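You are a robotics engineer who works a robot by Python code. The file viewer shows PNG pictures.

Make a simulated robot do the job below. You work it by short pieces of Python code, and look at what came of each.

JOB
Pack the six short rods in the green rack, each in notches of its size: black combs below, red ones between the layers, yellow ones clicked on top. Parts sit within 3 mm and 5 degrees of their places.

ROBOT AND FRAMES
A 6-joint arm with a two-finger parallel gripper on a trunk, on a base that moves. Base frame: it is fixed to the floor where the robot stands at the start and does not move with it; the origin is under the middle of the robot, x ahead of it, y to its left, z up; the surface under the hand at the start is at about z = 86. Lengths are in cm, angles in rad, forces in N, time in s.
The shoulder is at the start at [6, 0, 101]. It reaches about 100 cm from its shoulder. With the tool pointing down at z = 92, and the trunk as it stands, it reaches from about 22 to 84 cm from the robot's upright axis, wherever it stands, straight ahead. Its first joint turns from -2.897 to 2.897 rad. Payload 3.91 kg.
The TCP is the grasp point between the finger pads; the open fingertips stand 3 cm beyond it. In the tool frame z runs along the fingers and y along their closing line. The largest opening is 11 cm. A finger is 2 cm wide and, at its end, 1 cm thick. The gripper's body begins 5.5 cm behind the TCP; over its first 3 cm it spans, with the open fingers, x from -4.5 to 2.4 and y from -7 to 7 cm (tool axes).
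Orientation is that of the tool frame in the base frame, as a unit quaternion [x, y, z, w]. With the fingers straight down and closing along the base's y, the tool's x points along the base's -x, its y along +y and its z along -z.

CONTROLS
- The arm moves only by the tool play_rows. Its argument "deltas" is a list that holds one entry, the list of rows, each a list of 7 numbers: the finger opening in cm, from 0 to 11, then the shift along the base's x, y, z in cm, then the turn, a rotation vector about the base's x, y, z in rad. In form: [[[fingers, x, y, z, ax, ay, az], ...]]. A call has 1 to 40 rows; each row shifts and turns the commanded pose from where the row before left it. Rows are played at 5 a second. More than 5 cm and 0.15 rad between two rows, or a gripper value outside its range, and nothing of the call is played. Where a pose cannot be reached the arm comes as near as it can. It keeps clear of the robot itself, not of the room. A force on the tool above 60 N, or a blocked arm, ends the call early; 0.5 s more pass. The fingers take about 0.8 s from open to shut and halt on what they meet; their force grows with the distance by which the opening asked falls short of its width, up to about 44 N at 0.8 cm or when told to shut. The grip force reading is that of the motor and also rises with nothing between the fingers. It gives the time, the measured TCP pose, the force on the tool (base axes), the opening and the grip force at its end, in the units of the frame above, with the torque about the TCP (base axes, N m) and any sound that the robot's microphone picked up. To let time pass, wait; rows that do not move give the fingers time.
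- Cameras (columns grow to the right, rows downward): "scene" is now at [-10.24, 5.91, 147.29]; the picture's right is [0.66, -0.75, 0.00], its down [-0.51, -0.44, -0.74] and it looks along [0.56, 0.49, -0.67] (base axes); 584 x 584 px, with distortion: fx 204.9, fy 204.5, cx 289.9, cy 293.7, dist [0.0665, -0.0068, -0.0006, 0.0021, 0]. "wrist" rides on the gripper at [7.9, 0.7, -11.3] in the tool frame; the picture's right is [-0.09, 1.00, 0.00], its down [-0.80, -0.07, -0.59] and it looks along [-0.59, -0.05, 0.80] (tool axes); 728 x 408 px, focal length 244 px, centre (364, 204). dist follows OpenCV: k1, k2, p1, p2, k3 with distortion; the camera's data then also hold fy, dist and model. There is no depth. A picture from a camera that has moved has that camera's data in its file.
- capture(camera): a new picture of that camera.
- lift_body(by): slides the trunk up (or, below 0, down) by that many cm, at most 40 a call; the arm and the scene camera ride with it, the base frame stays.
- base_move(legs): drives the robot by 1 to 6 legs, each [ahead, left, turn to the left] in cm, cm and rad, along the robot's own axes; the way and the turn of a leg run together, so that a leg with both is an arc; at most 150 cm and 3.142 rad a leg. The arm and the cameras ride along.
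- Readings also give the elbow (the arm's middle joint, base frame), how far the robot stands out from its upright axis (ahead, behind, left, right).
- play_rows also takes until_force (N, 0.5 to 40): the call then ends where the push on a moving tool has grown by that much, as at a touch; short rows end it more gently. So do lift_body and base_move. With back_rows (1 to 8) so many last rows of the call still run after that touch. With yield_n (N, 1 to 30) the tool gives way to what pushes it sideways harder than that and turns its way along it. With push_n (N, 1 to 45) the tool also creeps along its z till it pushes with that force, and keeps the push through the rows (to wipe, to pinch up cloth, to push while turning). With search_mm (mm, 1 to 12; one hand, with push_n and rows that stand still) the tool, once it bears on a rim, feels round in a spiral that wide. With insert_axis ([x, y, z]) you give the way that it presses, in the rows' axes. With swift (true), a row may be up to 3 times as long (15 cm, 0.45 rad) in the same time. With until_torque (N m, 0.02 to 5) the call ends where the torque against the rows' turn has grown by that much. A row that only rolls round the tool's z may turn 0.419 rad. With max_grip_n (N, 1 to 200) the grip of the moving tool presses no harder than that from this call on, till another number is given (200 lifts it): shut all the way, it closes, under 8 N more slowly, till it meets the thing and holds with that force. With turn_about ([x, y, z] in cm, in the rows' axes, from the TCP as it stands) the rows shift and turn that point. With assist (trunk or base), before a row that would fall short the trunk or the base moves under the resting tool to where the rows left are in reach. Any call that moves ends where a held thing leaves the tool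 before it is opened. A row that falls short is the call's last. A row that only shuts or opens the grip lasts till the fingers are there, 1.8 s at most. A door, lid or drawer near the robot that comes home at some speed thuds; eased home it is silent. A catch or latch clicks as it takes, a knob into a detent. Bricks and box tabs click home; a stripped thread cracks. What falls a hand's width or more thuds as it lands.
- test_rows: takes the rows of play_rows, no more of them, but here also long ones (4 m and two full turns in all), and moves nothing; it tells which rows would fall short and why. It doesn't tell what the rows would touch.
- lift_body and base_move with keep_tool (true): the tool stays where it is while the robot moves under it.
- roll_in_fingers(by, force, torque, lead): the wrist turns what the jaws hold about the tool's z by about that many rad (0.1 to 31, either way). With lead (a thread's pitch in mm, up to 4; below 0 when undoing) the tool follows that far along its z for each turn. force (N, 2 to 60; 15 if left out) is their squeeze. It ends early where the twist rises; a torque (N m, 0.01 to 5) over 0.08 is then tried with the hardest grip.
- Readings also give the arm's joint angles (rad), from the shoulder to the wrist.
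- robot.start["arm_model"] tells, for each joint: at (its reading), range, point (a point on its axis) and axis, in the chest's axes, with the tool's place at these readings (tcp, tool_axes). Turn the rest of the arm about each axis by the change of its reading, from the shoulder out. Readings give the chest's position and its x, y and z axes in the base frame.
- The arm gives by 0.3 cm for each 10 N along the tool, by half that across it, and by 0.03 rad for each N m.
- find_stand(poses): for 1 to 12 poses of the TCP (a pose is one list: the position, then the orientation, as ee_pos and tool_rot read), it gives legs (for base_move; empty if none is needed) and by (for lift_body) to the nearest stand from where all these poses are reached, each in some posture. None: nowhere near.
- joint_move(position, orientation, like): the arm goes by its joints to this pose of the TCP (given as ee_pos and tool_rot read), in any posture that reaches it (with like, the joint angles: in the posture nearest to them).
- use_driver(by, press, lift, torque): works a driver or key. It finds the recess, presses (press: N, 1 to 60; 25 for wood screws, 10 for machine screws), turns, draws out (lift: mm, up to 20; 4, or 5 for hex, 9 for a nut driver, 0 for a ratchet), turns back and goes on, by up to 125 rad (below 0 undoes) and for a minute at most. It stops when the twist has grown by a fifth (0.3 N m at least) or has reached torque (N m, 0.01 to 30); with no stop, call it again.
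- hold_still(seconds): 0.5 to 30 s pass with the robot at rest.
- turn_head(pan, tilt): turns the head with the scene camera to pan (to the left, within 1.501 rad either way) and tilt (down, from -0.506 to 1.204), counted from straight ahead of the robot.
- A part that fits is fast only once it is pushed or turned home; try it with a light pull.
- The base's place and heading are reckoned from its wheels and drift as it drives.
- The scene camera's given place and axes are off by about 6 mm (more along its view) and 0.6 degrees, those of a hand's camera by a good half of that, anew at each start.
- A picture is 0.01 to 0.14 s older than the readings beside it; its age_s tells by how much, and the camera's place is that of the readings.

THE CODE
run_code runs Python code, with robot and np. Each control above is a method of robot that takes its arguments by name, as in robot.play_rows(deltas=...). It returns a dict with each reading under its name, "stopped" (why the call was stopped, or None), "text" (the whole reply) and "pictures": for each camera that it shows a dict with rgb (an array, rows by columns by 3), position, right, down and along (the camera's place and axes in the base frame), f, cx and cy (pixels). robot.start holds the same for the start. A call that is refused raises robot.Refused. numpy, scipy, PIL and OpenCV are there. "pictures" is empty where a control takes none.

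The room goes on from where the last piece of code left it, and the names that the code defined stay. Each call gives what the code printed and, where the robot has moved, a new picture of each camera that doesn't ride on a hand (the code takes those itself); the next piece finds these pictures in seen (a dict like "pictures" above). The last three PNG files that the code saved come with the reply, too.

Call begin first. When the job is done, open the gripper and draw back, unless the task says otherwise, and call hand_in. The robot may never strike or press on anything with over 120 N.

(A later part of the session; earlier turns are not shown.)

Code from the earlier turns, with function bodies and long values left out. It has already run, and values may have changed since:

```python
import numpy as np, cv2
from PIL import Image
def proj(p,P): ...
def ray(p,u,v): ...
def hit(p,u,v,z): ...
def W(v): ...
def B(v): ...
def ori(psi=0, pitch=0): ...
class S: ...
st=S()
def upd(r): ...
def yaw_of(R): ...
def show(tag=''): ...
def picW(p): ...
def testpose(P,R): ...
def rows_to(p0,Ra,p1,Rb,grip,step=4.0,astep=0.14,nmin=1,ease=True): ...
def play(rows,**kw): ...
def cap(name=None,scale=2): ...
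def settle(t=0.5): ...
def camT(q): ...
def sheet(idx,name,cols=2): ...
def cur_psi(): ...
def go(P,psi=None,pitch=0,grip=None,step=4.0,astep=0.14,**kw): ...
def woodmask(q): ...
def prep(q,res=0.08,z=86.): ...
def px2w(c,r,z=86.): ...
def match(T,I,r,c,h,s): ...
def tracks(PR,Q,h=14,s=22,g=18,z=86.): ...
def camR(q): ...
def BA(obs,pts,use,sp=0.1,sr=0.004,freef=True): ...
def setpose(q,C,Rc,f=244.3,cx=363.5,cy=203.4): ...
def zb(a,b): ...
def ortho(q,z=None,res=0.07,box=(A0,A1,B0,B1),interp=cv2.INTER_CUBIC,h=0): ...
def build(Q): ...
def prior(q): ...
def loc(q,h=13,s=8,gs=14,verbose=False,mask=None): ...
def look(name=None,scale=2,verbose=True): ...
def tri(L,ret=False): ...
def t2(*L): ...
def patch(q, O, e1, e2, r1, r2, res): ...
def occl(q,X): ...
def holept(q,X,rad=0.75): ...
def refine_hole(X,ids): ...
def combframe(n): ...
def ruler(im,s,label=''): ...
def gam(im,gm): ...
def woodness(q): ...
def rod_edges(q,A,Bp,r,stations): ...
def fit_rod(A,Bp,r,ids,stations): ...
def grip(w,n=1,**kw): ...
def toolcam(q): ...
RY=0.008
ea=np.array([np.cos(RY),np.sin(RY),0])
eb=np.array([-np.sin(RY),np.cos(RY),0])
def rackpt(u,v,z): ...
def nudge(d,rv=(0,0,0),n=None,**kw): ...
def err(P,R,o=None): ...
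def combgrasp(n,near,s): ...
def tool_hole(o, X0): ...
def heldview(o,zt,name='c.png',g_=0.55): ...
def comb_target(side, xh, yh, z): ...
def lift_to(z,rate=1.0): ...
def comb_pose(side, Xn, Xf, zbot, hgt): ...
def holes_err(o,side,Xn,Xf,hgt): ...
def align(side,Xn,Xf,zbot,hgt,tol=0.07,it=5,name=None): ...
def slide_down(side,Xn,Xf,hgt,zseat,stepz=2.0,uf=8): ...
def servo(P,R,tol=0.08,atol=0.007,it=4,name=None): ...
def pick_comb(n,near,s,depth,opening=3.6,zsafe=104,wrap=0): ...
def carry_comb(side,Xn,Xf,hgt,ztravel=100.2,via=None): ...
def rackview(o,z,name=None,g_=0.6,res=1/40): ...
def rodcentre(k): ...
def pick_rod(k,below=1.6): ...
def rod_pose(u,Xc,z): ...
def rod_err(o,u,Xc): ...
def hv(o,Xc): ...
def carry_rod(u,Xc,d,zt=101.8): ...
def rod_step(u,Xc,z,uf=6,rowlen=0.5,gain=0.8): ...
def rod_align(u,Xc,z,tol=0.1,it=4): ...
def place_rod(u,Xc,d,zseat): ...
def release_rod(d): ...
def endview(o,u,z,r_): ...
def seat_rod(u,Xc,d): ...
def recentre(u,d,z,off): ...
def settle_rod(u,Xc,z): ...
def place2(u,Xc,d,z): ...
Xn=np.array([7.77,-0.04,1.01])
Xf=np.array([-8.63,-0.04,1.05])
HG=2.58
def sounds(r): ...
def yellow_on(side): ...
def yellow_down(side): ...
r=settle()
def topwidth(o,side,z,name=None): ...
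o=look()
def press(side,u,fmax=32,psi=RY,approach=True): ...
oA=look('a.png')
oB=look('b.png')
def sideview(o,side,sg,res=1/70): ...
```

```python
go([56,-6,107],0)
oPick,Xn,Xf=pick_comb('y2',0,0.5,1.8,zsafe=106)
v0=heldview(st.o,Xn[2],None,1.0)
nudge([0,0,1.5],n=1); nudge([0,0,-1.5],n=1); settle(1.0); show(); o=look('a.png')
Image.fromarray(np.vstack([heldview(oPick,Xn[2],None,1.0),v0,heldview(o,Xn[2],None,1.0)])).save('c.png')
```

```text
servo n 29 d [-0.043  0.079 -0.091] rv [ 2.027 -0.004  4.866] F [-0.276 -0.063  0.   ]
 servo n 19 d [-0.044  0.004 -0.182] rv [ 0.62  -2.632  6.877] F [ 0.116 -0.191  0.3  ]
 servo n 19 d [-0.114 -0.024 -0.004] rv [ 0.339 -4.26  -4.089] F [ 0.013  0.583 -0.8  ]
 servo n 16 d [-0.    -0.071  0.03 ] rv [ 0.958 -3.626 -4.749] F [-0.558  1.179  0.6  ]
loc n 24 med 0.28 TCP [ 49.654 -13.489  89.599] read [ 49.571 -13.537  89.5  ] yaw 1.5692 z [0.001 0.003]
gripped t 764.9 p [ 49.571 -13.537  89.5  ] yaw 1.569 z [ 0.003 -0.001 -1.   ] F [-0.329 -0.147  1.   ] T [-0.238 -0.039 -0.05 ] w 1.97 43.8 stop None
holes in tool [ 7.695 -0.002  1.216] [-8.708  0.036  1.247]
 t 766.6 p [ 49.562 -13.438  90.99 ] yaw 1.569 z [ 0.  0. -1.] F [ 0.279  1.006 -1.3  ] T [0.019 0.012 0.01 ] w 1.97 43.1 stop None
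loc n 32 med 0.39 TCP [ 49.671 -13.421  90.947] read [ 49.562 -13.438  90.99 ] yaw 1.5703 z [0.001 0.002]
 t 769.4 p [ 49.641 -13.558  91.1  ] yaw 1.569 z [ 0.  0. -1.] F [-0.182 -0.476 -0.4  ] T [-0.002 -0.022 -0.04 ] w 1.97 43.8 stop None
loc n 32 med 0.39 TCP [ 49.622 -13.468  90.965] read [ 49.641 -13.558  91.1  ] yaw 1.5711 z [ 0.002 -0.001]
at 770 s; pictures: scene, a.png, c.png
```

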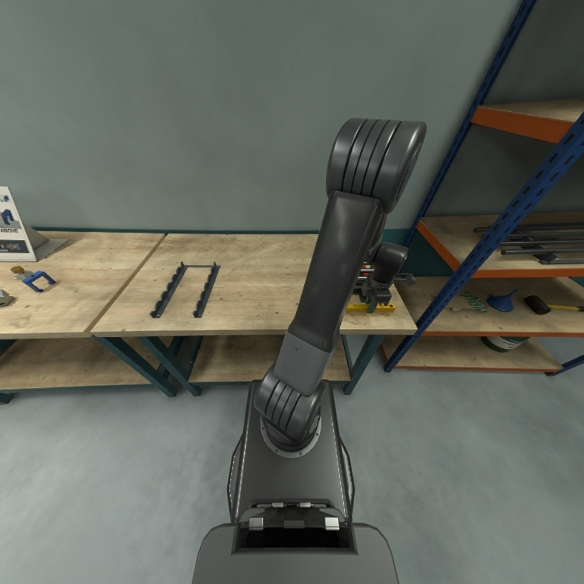

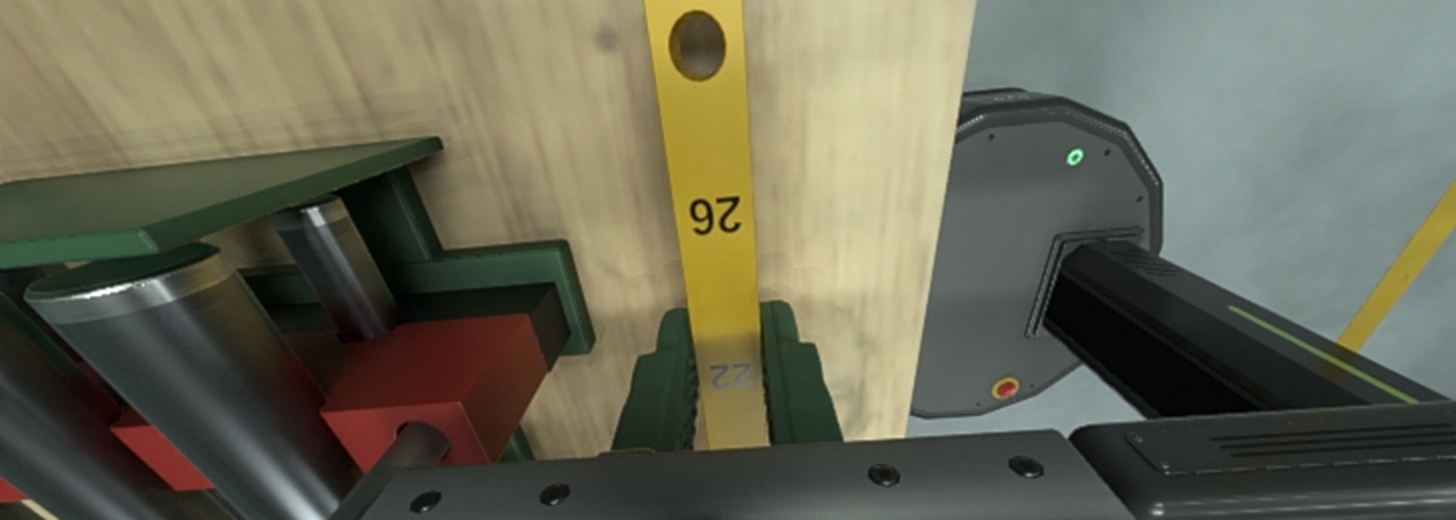

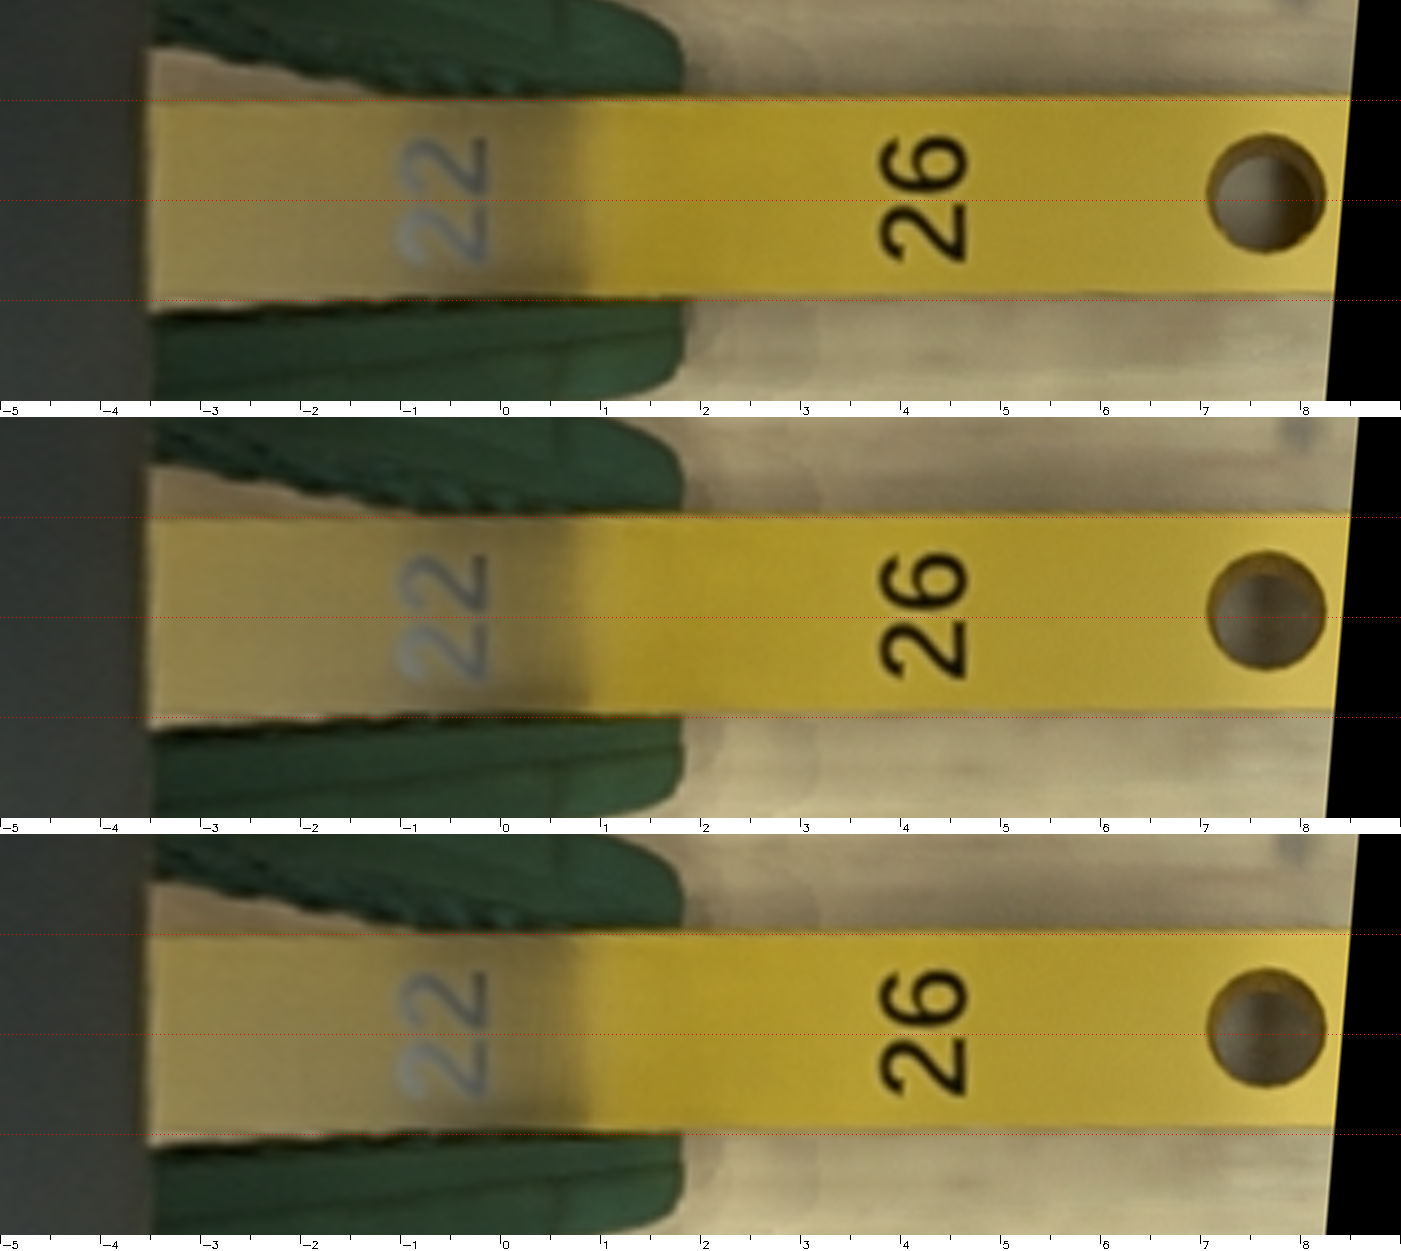

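```python
nudge([-1.0,0,0.3],n=3)
Xn=np.array([7.66,-0.065,1.216]); Xf=np.array([-8.74,0.0,1.247])
side=-1
o=carry_comb(side,Xn,Xf,HG); v0=heldview(o,Xn[2],None,1.0)
align(side,Xn,Xf,98.1,HG,tol=0.09,it=4)
r=nudge([0,0,-2.0],n=5,until_force=6); show(); o=look(); E=holes_err(o,side,Xn,Xf,HG); print(E,sounds(r))
if not r['stopped']:
    zt=95.45-((Xn[2]+Xf[2])/2+HG-3)
    d=-E.mean(0)*0.5; d[2]=zt-E[:,2].mean()
    r=nudge(d,n=8,until_force=6); show(); o=look(); print(holes_err(o,side,Xn,Xf,HG),sounds(r))
look('a.png')
Image.fromarray(np.vstack([v0,heldview(o,Xn[2],None,1.0)])).save('c.png')
```

```text
loc n 225 med 0.08 TCP [ 64.173 -14.331 103.977] read [ 64.129 -14.515 103.91 ] yaw 0.0098 z [0.001 0.007]
 t 779.2 p [ 64.129 -14.515 103.91 ] yaw 0.007 z [ 0.002  0.008 -1.   ] F [ 0.649  0.655 -0.6  ] T [-0.015  0.033 -0.02 ] w 1.97 43.7 stop None
[[ -0.081  -0.019 100.169]
 [ -0.082   0.076 100.163]]
 n 226 holes [ -0.085  -0.014 100.171] [ -0.086   0.083 100.168] rv [-6.82   1.621 -5.892] F [-0.056 -1.028 -0.2  ]
 n 127 holes [-0.103  0.061 98.071] [-0.102  0.015 98.062] rv [1.179 1.356 2.818] F [-0.68  -0.517 -1.9  ]
 n 135 holes [ 0.118 -0.032 98.066] [ 0.119 -0.079 98.034] rv [ 0.893 -0.009  2.831] F [-0.367  1.294 -0.8  ]
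 n 125 holes [ 0.011  0.088 98.048] [ 0.011  0.039 98.021] rv [1.337 0.246 2.947] F [-0.009  0.36  -1.   ]
 t 784.9 p [ 64.122 -14.357 100.01 ] yaw 0.001 z [-0.001 -0.002 -1.   ] F [ 0.276  0.063 -1.4  ] T [ 0.022 -0.002 -0.04 ] w 1.97 44.3 stop None
loc n 72 med 0.07 TCP [ 64.294 -14.265 100.04 ] read [ 64.113 -14.352 100.04 ] yaw 0.0012 z [ 0.    -0.001]
[[ 0.034  0.082 96.243]
 [ 0.035  0.035 96.215]] []
 t 787.5 p [ 64.321 -14.341  98.27 ] yaw 0.002 z [-0.001 -0.002 -1.   ] F [-0.539  0.458 -0.6  ] T [0.016 0.025 0.   ] w 1.97 44.1 stop None
loc n 39 med 0.07 TCP [ 64.355 -14.258  98.377] read [ 64.316 -14.35   98.26 ] yaw 0.0011 z [-0.001 -0.001]
[[ 0.093  0.092 94.585]
 [ 0.093  0.044 94.545]] []
loc n 40 med 0.07 TCP [ 64.36  -14.251  98.385] read [ 64.316 -14.35   98.26 ] yaw 0.0012 z [-0.001 -0.001]
at 789 s; pictures: scene, a.png, c.png
```

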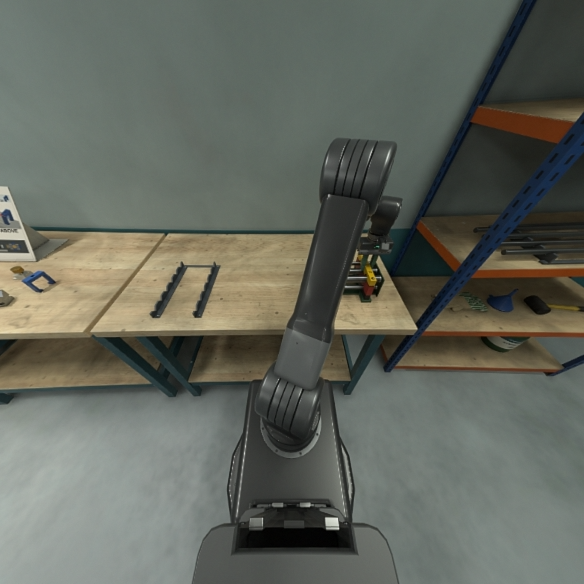

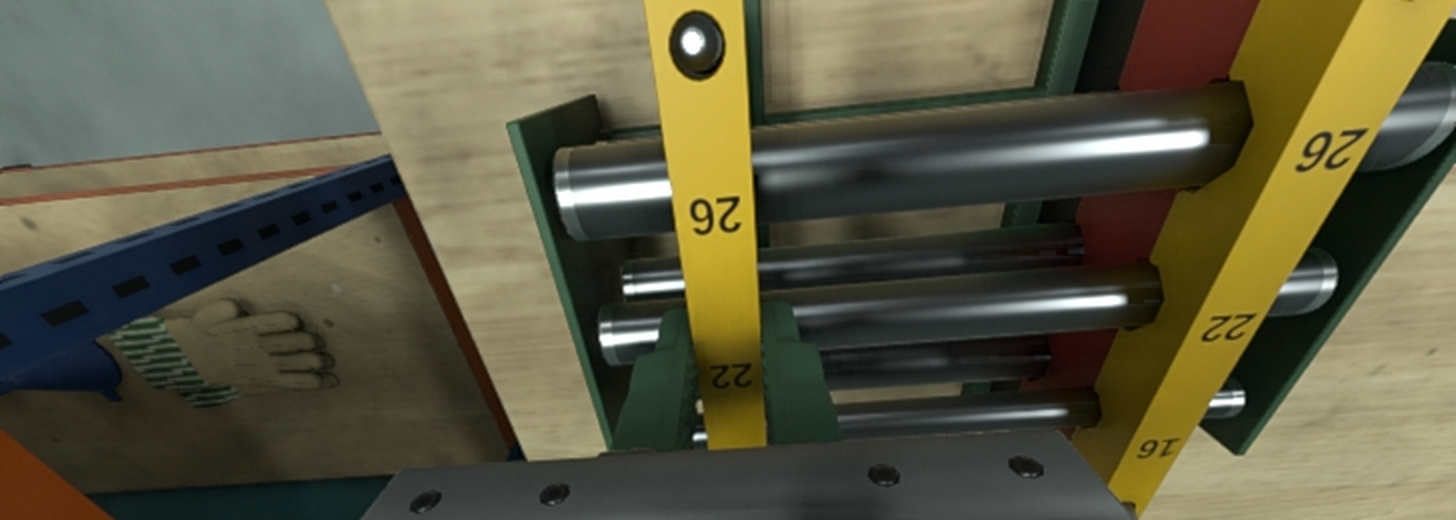

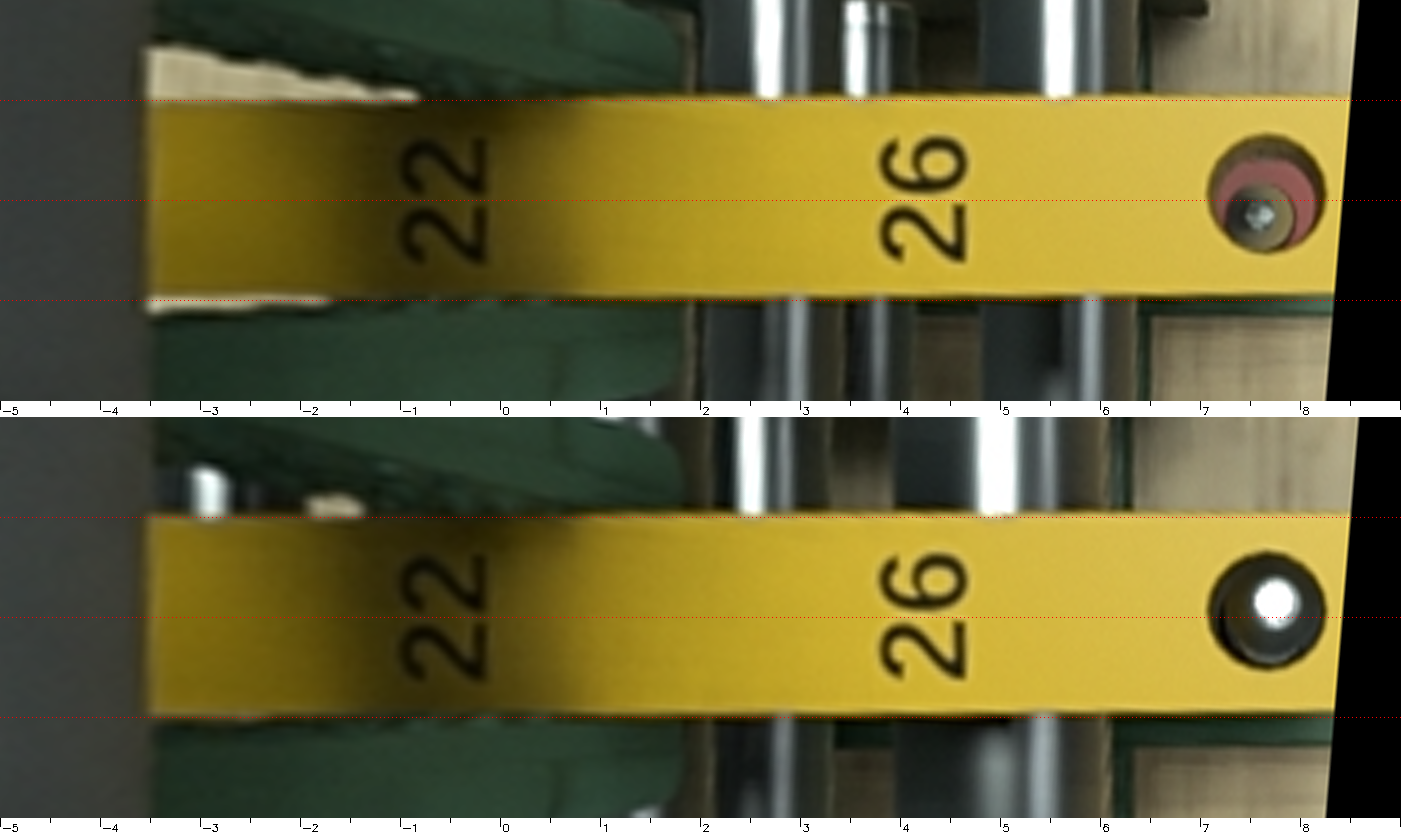

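```python
r=grip(3.4); print(sounds(r)); r=settle(); print(sounds(r))
lift_to(103.5,1.0)
def press(side,u,fmax=25,psi=RY):
    P=rackpt(u,side*7.53,96.8+3)
    go([P[0],P[1],103.5],psi,grip=0.5); 
    servo(P+[0,0,1.4],ori(psi),tol=0.12,atol=0.01,it=3)
    r=nudge([0,0,-2.0],n=14,until_force=4); heard=sounds(r); o=look(verbose=False); print('touch tip z',o['TP'][2]-3.23,st.F,heard)
    for k in range(12):
        if (heard and st.F[2]>12) or st.F[2]>fmax: break
        r=nudge([0,0,-0.15]); s1=sounds(r); o=look(verbose=False); s2=sounds(st.r); heard+=s1+s2
        print(' tip z %.3f'%(o['TP'][2]-3.23),o['TP'][:2],st.F,s1,s2)
    return heard
h=press(-1,0); look('a.png'); nudge([0,0,2.5],n=5); show(); print(h)
```

```text
[]
[]
 servo n 210 d [-0.141 -0.141 -2.326] rv [-0.607 -1.542 -1.831] F [-0.213 -0.338  0.7  ]
 servo n 119 d [-0.075 -0.019 -0.138] rv [-0.722 -1.368 -1.831] F [0.191 0.116 0.3  ]
STOPPED stopped in row 14: the force on the tool changed by as much as was asked; the commanded pose now lies on the row's line, as far along as the tool got
touch tip z 96.6099967646877 [-0.288 -0.646 -0.1  ] ['heard: snap']
 tip z 96.606 [ 64.869 -14.213] [-0.037  1.442  3.6  ] [] []
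 tip z 96.615 [ 64.866 -14.206] [0.273 2.31  8.4  ] [] []
 tip z 96.605 [ 64.864 -14.214] [-0.545  1.761  9.9  ] [] []
 tip z 96.613 [ 64.864 -14.215] [ 0.558  2.012 15.2  ] [] []
loc n 70 med 0.07 TCP [ 64.868 -14.23   99.831] read [ 64.878 -14.302  99.91 ] yaw 0.0104 z [0.001 0.001]
 t 803.8 p [ 64.799 -14.37  101.7  ] yaw 0.008 z [-0.002  0.001 -1.   ] F [ 0.592 -0.373  0.6  ] T [0.024 0.02  0.01 ] w 0.54 0.1 stop None
['heard: snap']
at 804 s; pictures: scene, a.png
```

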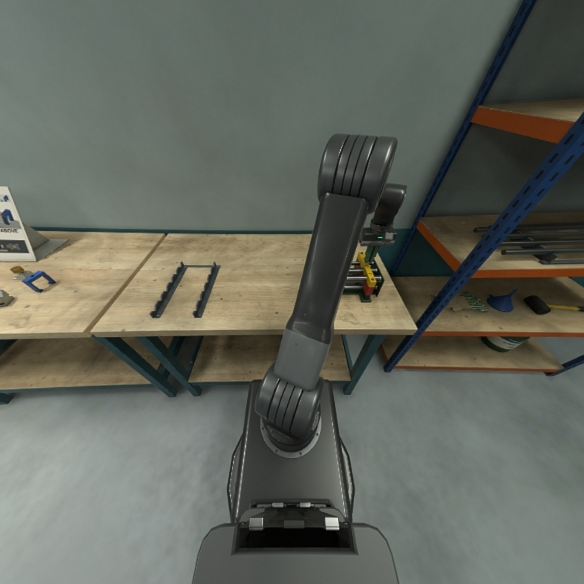

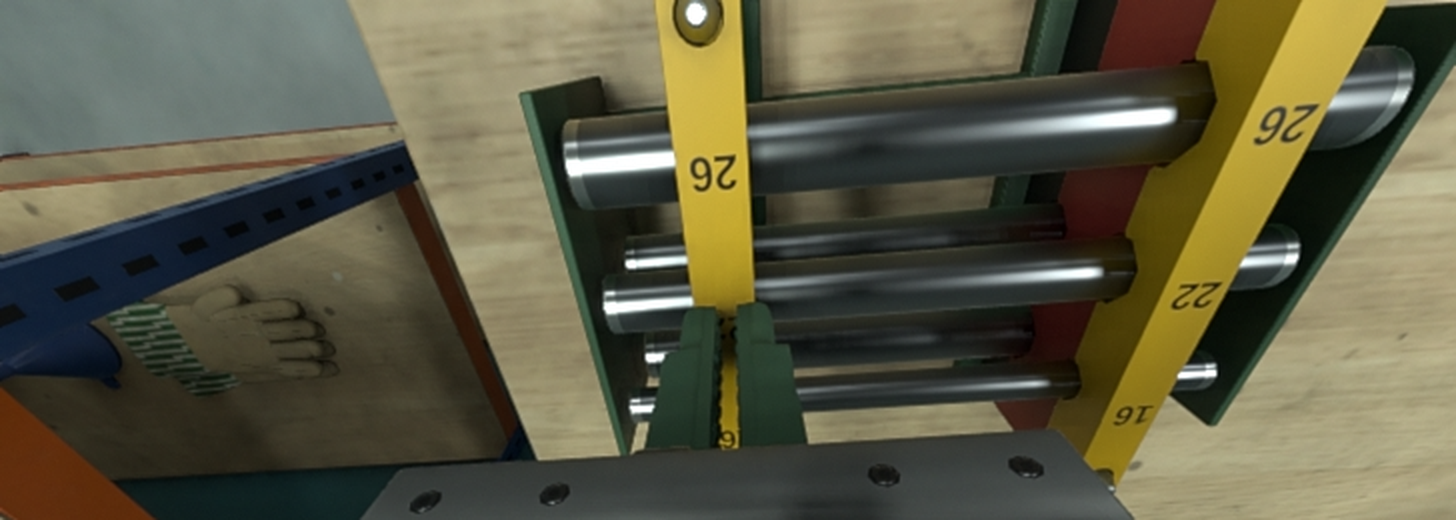

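```python
def pulltest(side):
    P=rackpt(0,side*7.53,96.58+3.23-1.15)
    go([P[0],P[1],103.5],RY,grip=3.4)
    servo(P+[0,0,2.0],ori(RY),tol=0.1,atol=0.01,it=3)
    r=nudge([0,0,-2.0],n=8,until_force=4); servo(P,ori(RY),tol=0.07,atol=0.01,it=4)
    r=grip(0.0,max_grip_n=15); o=look(verbose=False); z0=o['TP'][2]; print('grip',st.r['grip_width'],st.r['grasp_force'],st.F,sounds(r))
    n=0
    for k in range(6):
        r=nudge([0,0,0.07]); n+=1; o=look(verbose=False); print('  dz %.3f'%(o['TP'][2]-z0),st.F,sounds(r))
        if st.F[2]<-3.5: break
    r=nudge([0,0,-0.07*n]); settle(); print('  back',st.F,sounds(r))
    r=grip(3.4); print(sounds(r)); nudge([0,0,3],n=4); lift_to(104,1.5)
pulltest(-1); pulltest(1)
```

```text
servo n 190 d [-0.034 -0.044 -2.633] rv [-1.392 -2.378 -1.769] F [ 0.072 -0.636  0.   ]
 servo n 98 d [ 0.021 -0.045 -0.357] rv [-1.937 -2.839 -1.825] F [ 0.285 -0.298  0.4  ]
 servo n 94 d [ 0.048 -0.055 -0.053] rv [-1.799 -1.36  -1.885] F [-0.517  0.68   0.2  ]
 servo n 54 d [ 0.043 -0.029 -0.245] rv [-1.946 -2.567 -1.896] F [-0.414 -0.094  0.   ]
 servo n 46 d [-0.006 -0.118  0.01 ] rv [-1.267 -2.179 -1.694] F [ 0.445 -0.044  0.3  ]
 servo n 44 d [-0.02   0.074  0.009] rv [-1.565 -3.323 -1.692] F [ 0.063 -0.276 -0.1  ]
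 servo n 46 d [-0.004 -0.022  0.117] rv [-1.948 -2.399 -1.758] F [-0.552 -0.125  0.1  ]
grip 1.97 12.8 [ 0.063 -0.276  1.1  ] []
  dz -0.002 [0.035 0.805 0.7  ] []
  dz -0.007 [ 0.498  0.041 -3.   ] []
  dz -0.000 [-2.68   0.624 -5.1  ] []
  back [-4.466  2.103 -2.7  ] []
[]
 servo n 422 d [-0.113  0.027 -2.569] rv [ 0.757  0.373 -0.561] F [ 0.194  1.059 -0.7  ]
 servo n 317 d [-0.004  0.091 -0.377] rv [ 0.707  1.05  -0.489] F [-1.006  0.279  0.2  ]
 servo n 303 d [-0.038 -0.034 -0.028] rv [ 0.64  0.06 -0.59] F [-0.129 -0.392  1.2  ]
 servo n 225 d [ 0.161  0.078 -0.142] rv [ 0.372  0.469 -0.427] F [-0.191 -0.116 -1.1  ]
 servo n 223 d [ 0.005 -0.026 -0.032] rv [ 0.779  1.209 -0.572] F [ 0.495 -0.903 -0.3  ]
grip 1.99 13.1 [ 0.417 -2.153 -0.2  ] []
  dz -0.003 [-0.22  -2.225 -0.4  ] []
  dz -0.001 [ 0.179 -0.467 -2.7  ] []
  dz -0.001 [ 0.038  1.749 -3.1  ] []
  dz 0.001 [-0.596 -0.57  -6.7  ] []
  back [0.759 1.768 2.   ] []
[]
at 841 s; pictures: scene
```

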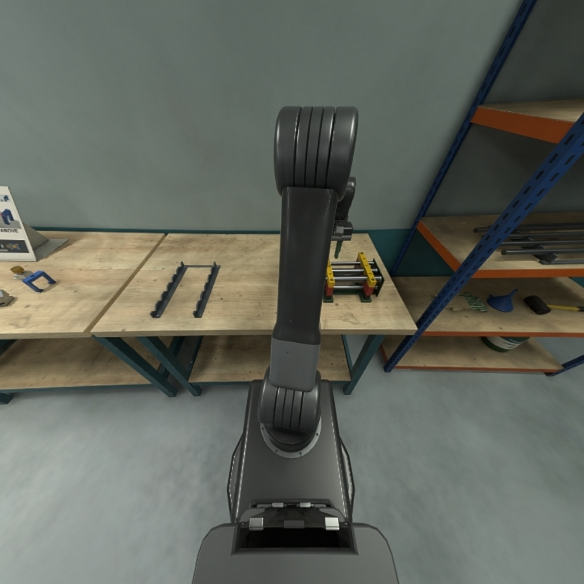

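```python
grip(11.0,max_grip_n=200)
go([66,-7.4,111],0); o1=look()
go([72,-7.4,111],0); o2=look()
go([58,-7.4,110],0); o3=look('a.png')
up=np.vstack([endview(o1,u,93.98,r_) for u,r_ in((-4.8,1.3),(0,1.1),(4.8,0.8))])
lo=np.vstack([endview(o_,u,89.6,r_) for o_,u,r_ in((o3,-4.8,0.8),(o1,0,1.1),(o1,4.8,1.3))])
Image.fromarray(np.hstack([up,lo])).resize((1348,1020),Image.LANCZOS).save('b.png')
go([64.7,-8,110],-np.pi/2); oB=look()
go([64.7,-5,110],np.pi/2); oA=look()
Image.fromarray(np.vstack([topwidth(oB,-1,96.58),sideview(oB,-1,1),topwidth(oA,1,96.58),sideview(oA,1,-1)])).save('c.png')
```

```text
loc n 679 med 0.08 TCP [ 66.004  -7.112 111.168] read [ 65.911  -7.294 111.26 ] yaw 0.0027 z [ 0.005 -0.002]
loc n 869 med 0.07 TCP [ 72.114  -7.254 110.715] read [ 72.001  -7.325 110.74 ] yaw 0.0032 z [ 0.001 -0.001]
loc n 584 med 0.08 TCP [ 58.19   -7.257 109.991] read [ 58.269  -7.268 110.   ] yaw -0.0052 z [-0.005 -0.   ]
loc n 345 med 0.07 TCP [ 64.679  -8.193 109.748] read [ 64.605  -8.28  109.74 ] yaw -1.5681 z [0.    0.004]
loc n 441 med 0.07 TCP [ 64.685  -5.012 110.1  ] read [ 64.538  -5.177 110.24 ] yaw 1.5675 z [-0.006  0.005]
at 857 s; pictures: scene, a.png, b.png, c.png
```

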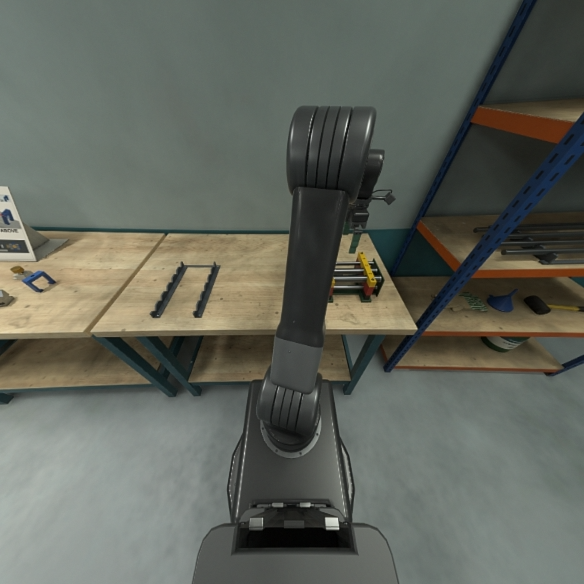

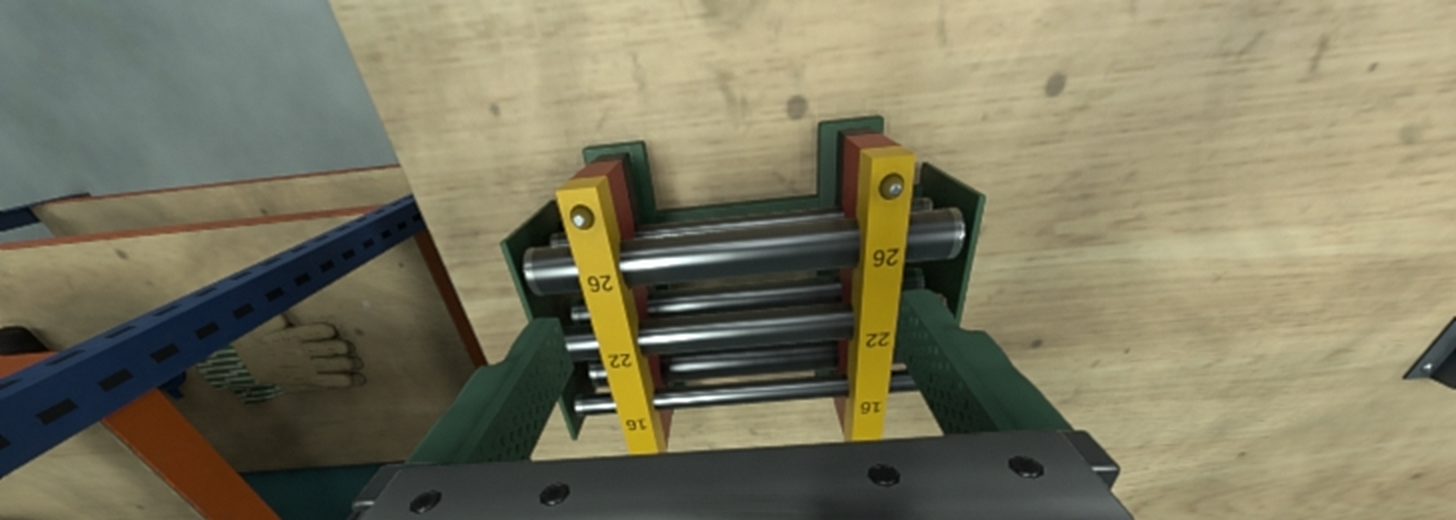

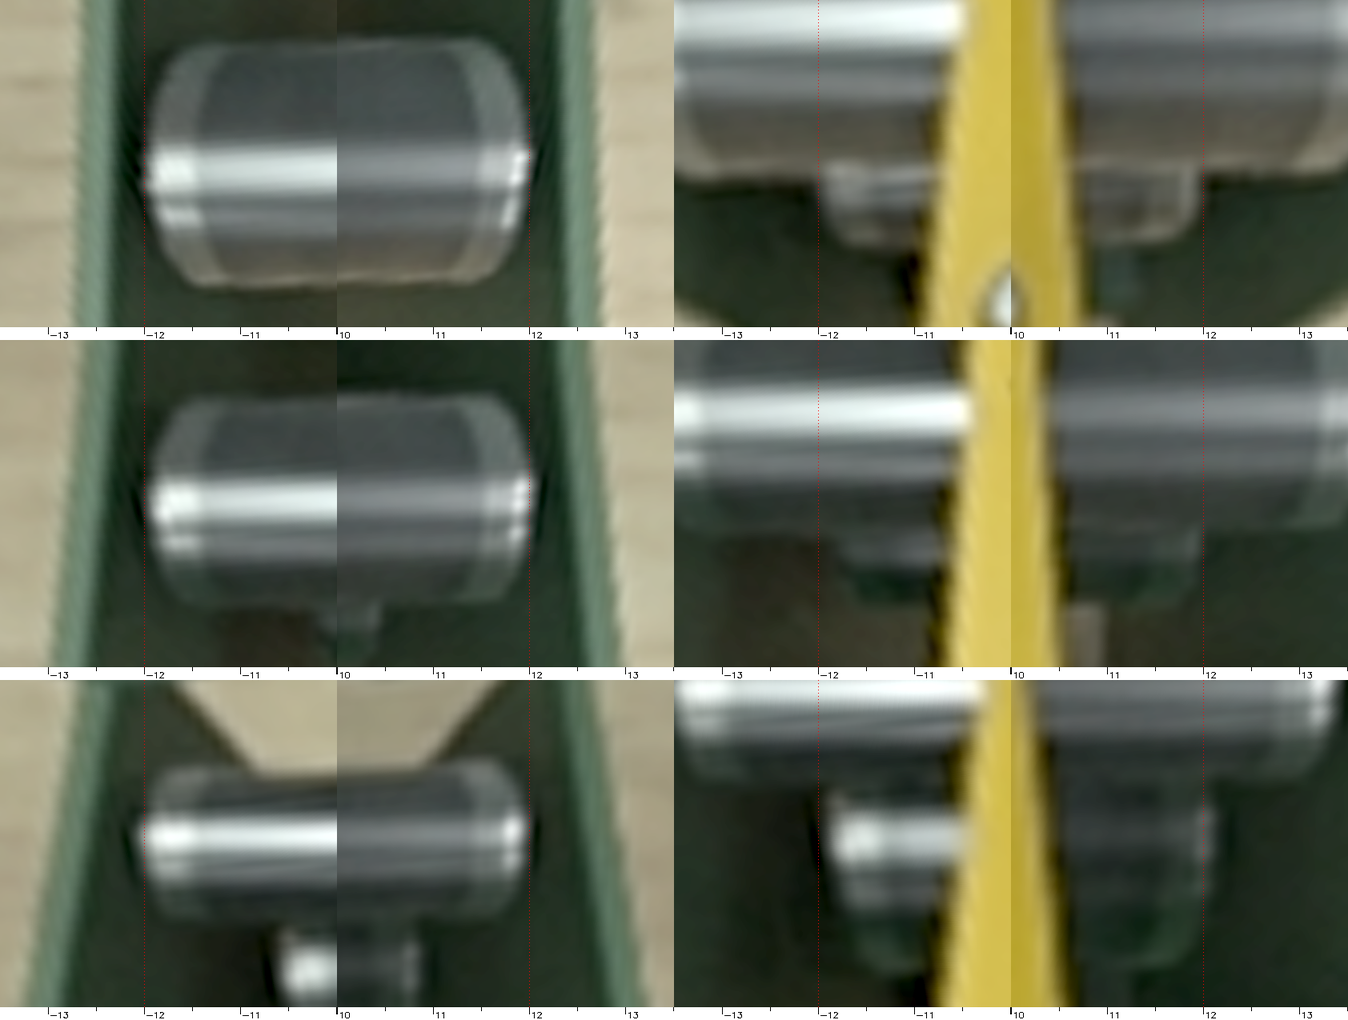

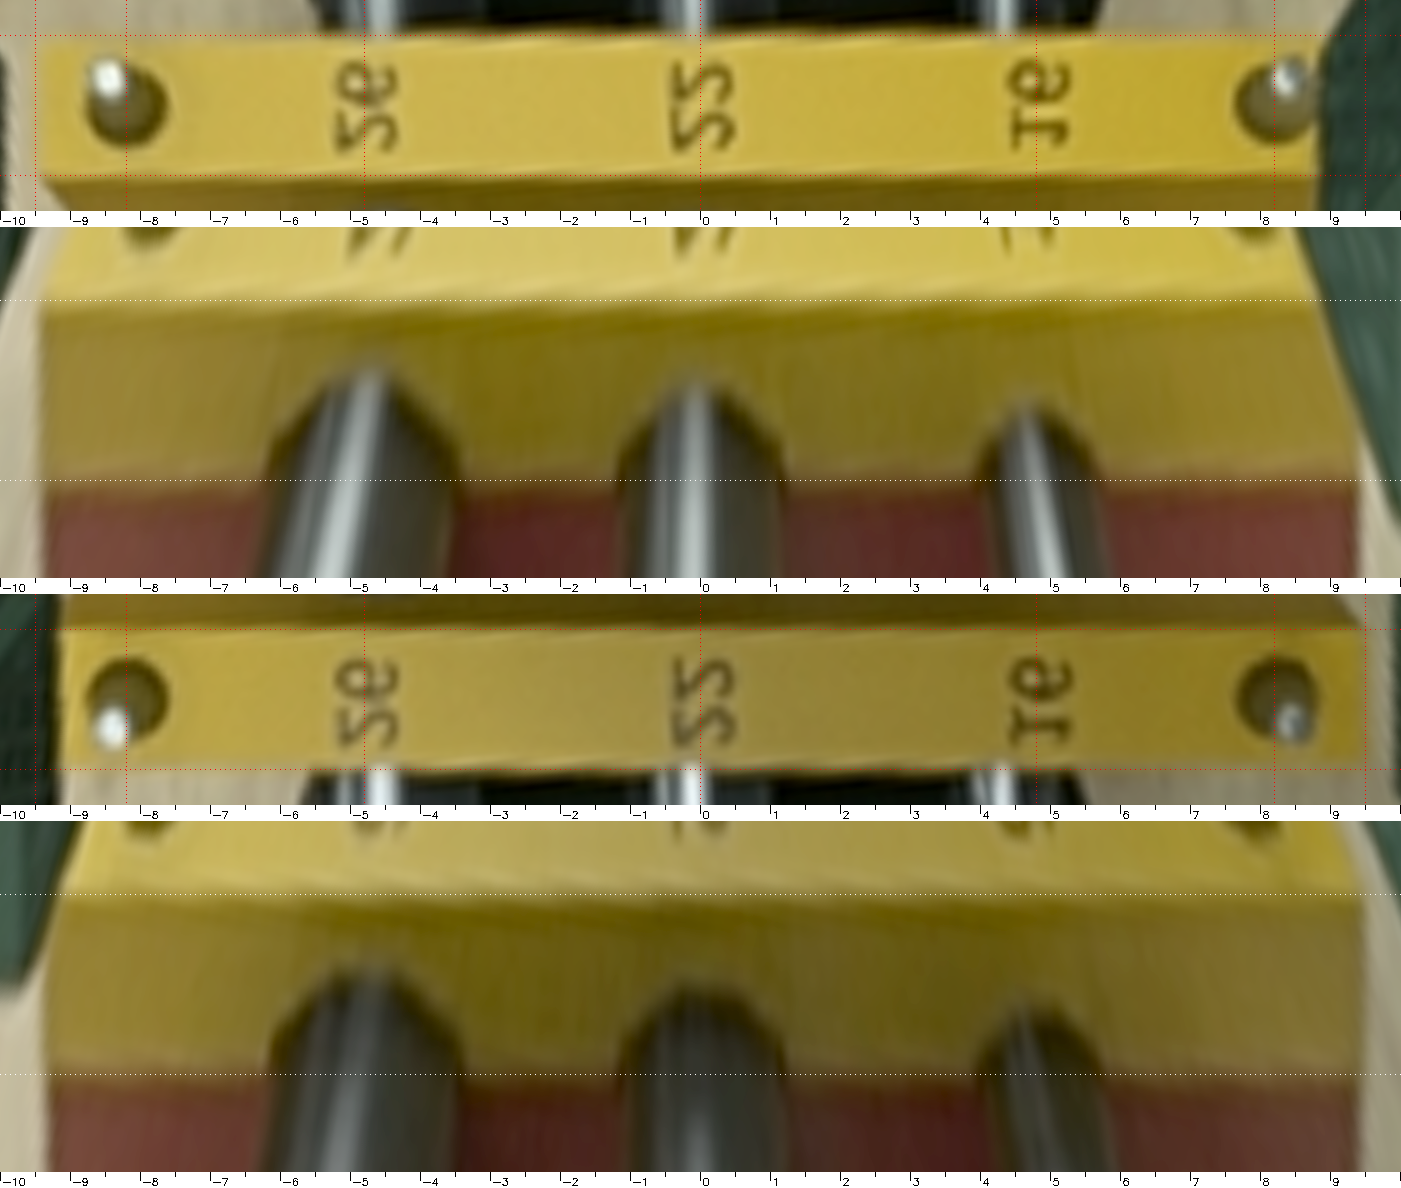

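```python
go([50,28,121],0,grip=11.0); settle(1.0); show(); cap('a.png')
sc=robot.capture(camera='scene')['pictures']['scene']
Image.fromarray(sc['rgb'][220:345,130:430]).resize((1500,625),Image.LANCZOS).save('b.png')
```

```text
t 861.6 p [ 50.182  28.137 120.82 ] yaw 0.004 z [-0.006 -0.007 -1.   ] F [ 0.094 -0.414 -0.9  ] T [-0.002 -0.022 -0.02 ] w 10.97 0.0 stop None
at 862 s; pictures: scene, a.png, b.png
```

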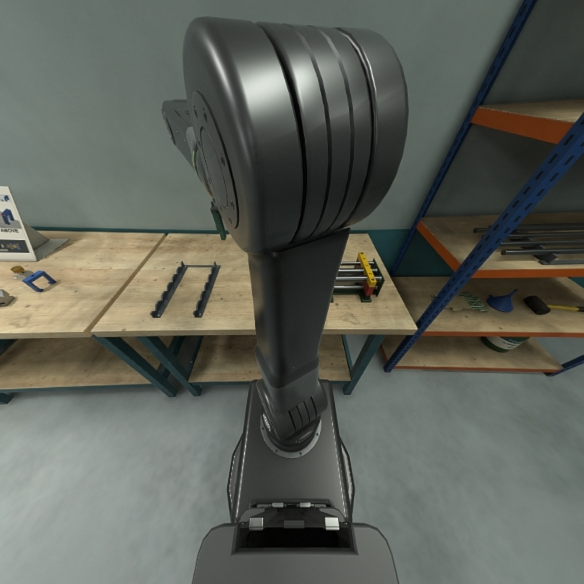

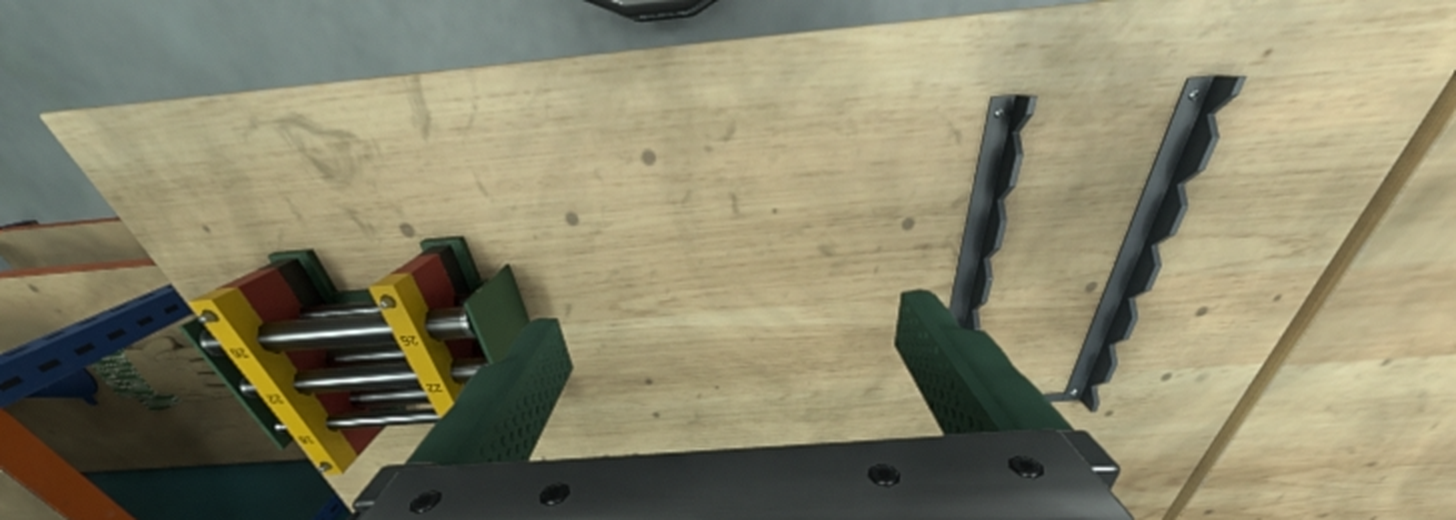

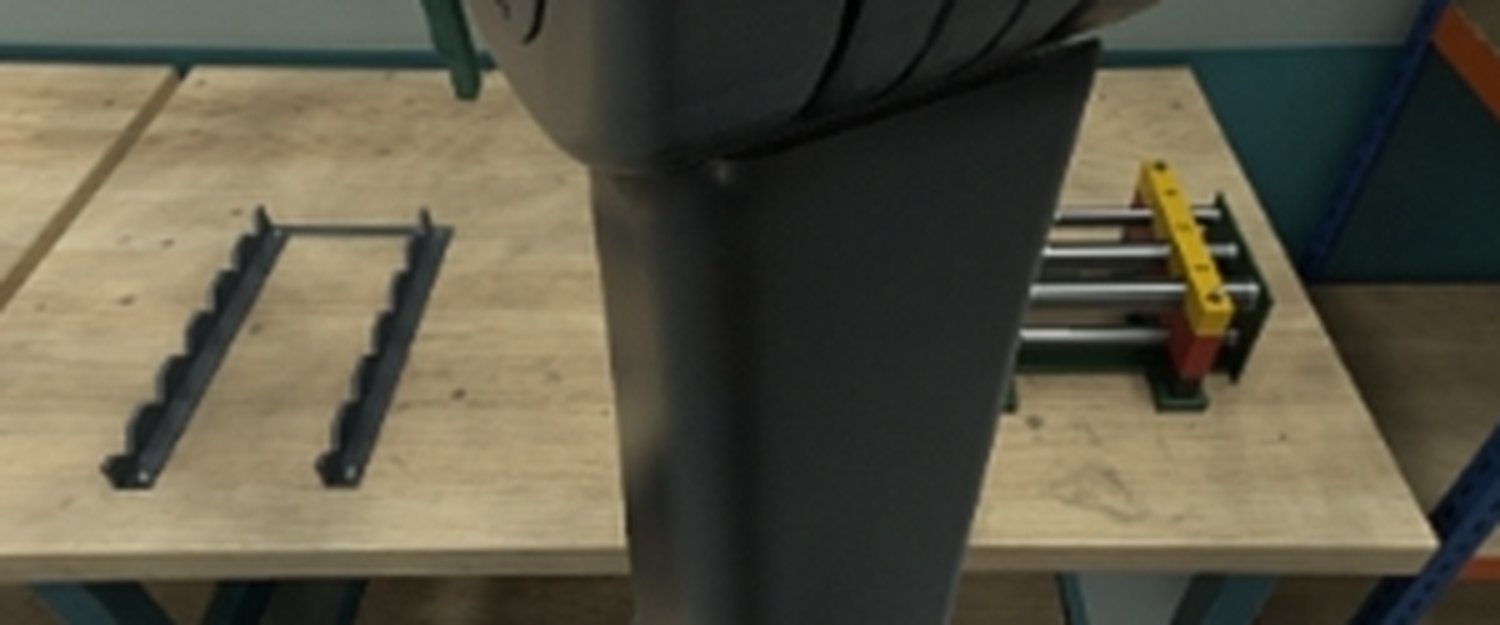

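Request:
hand_in()

```text
Handed in.
```

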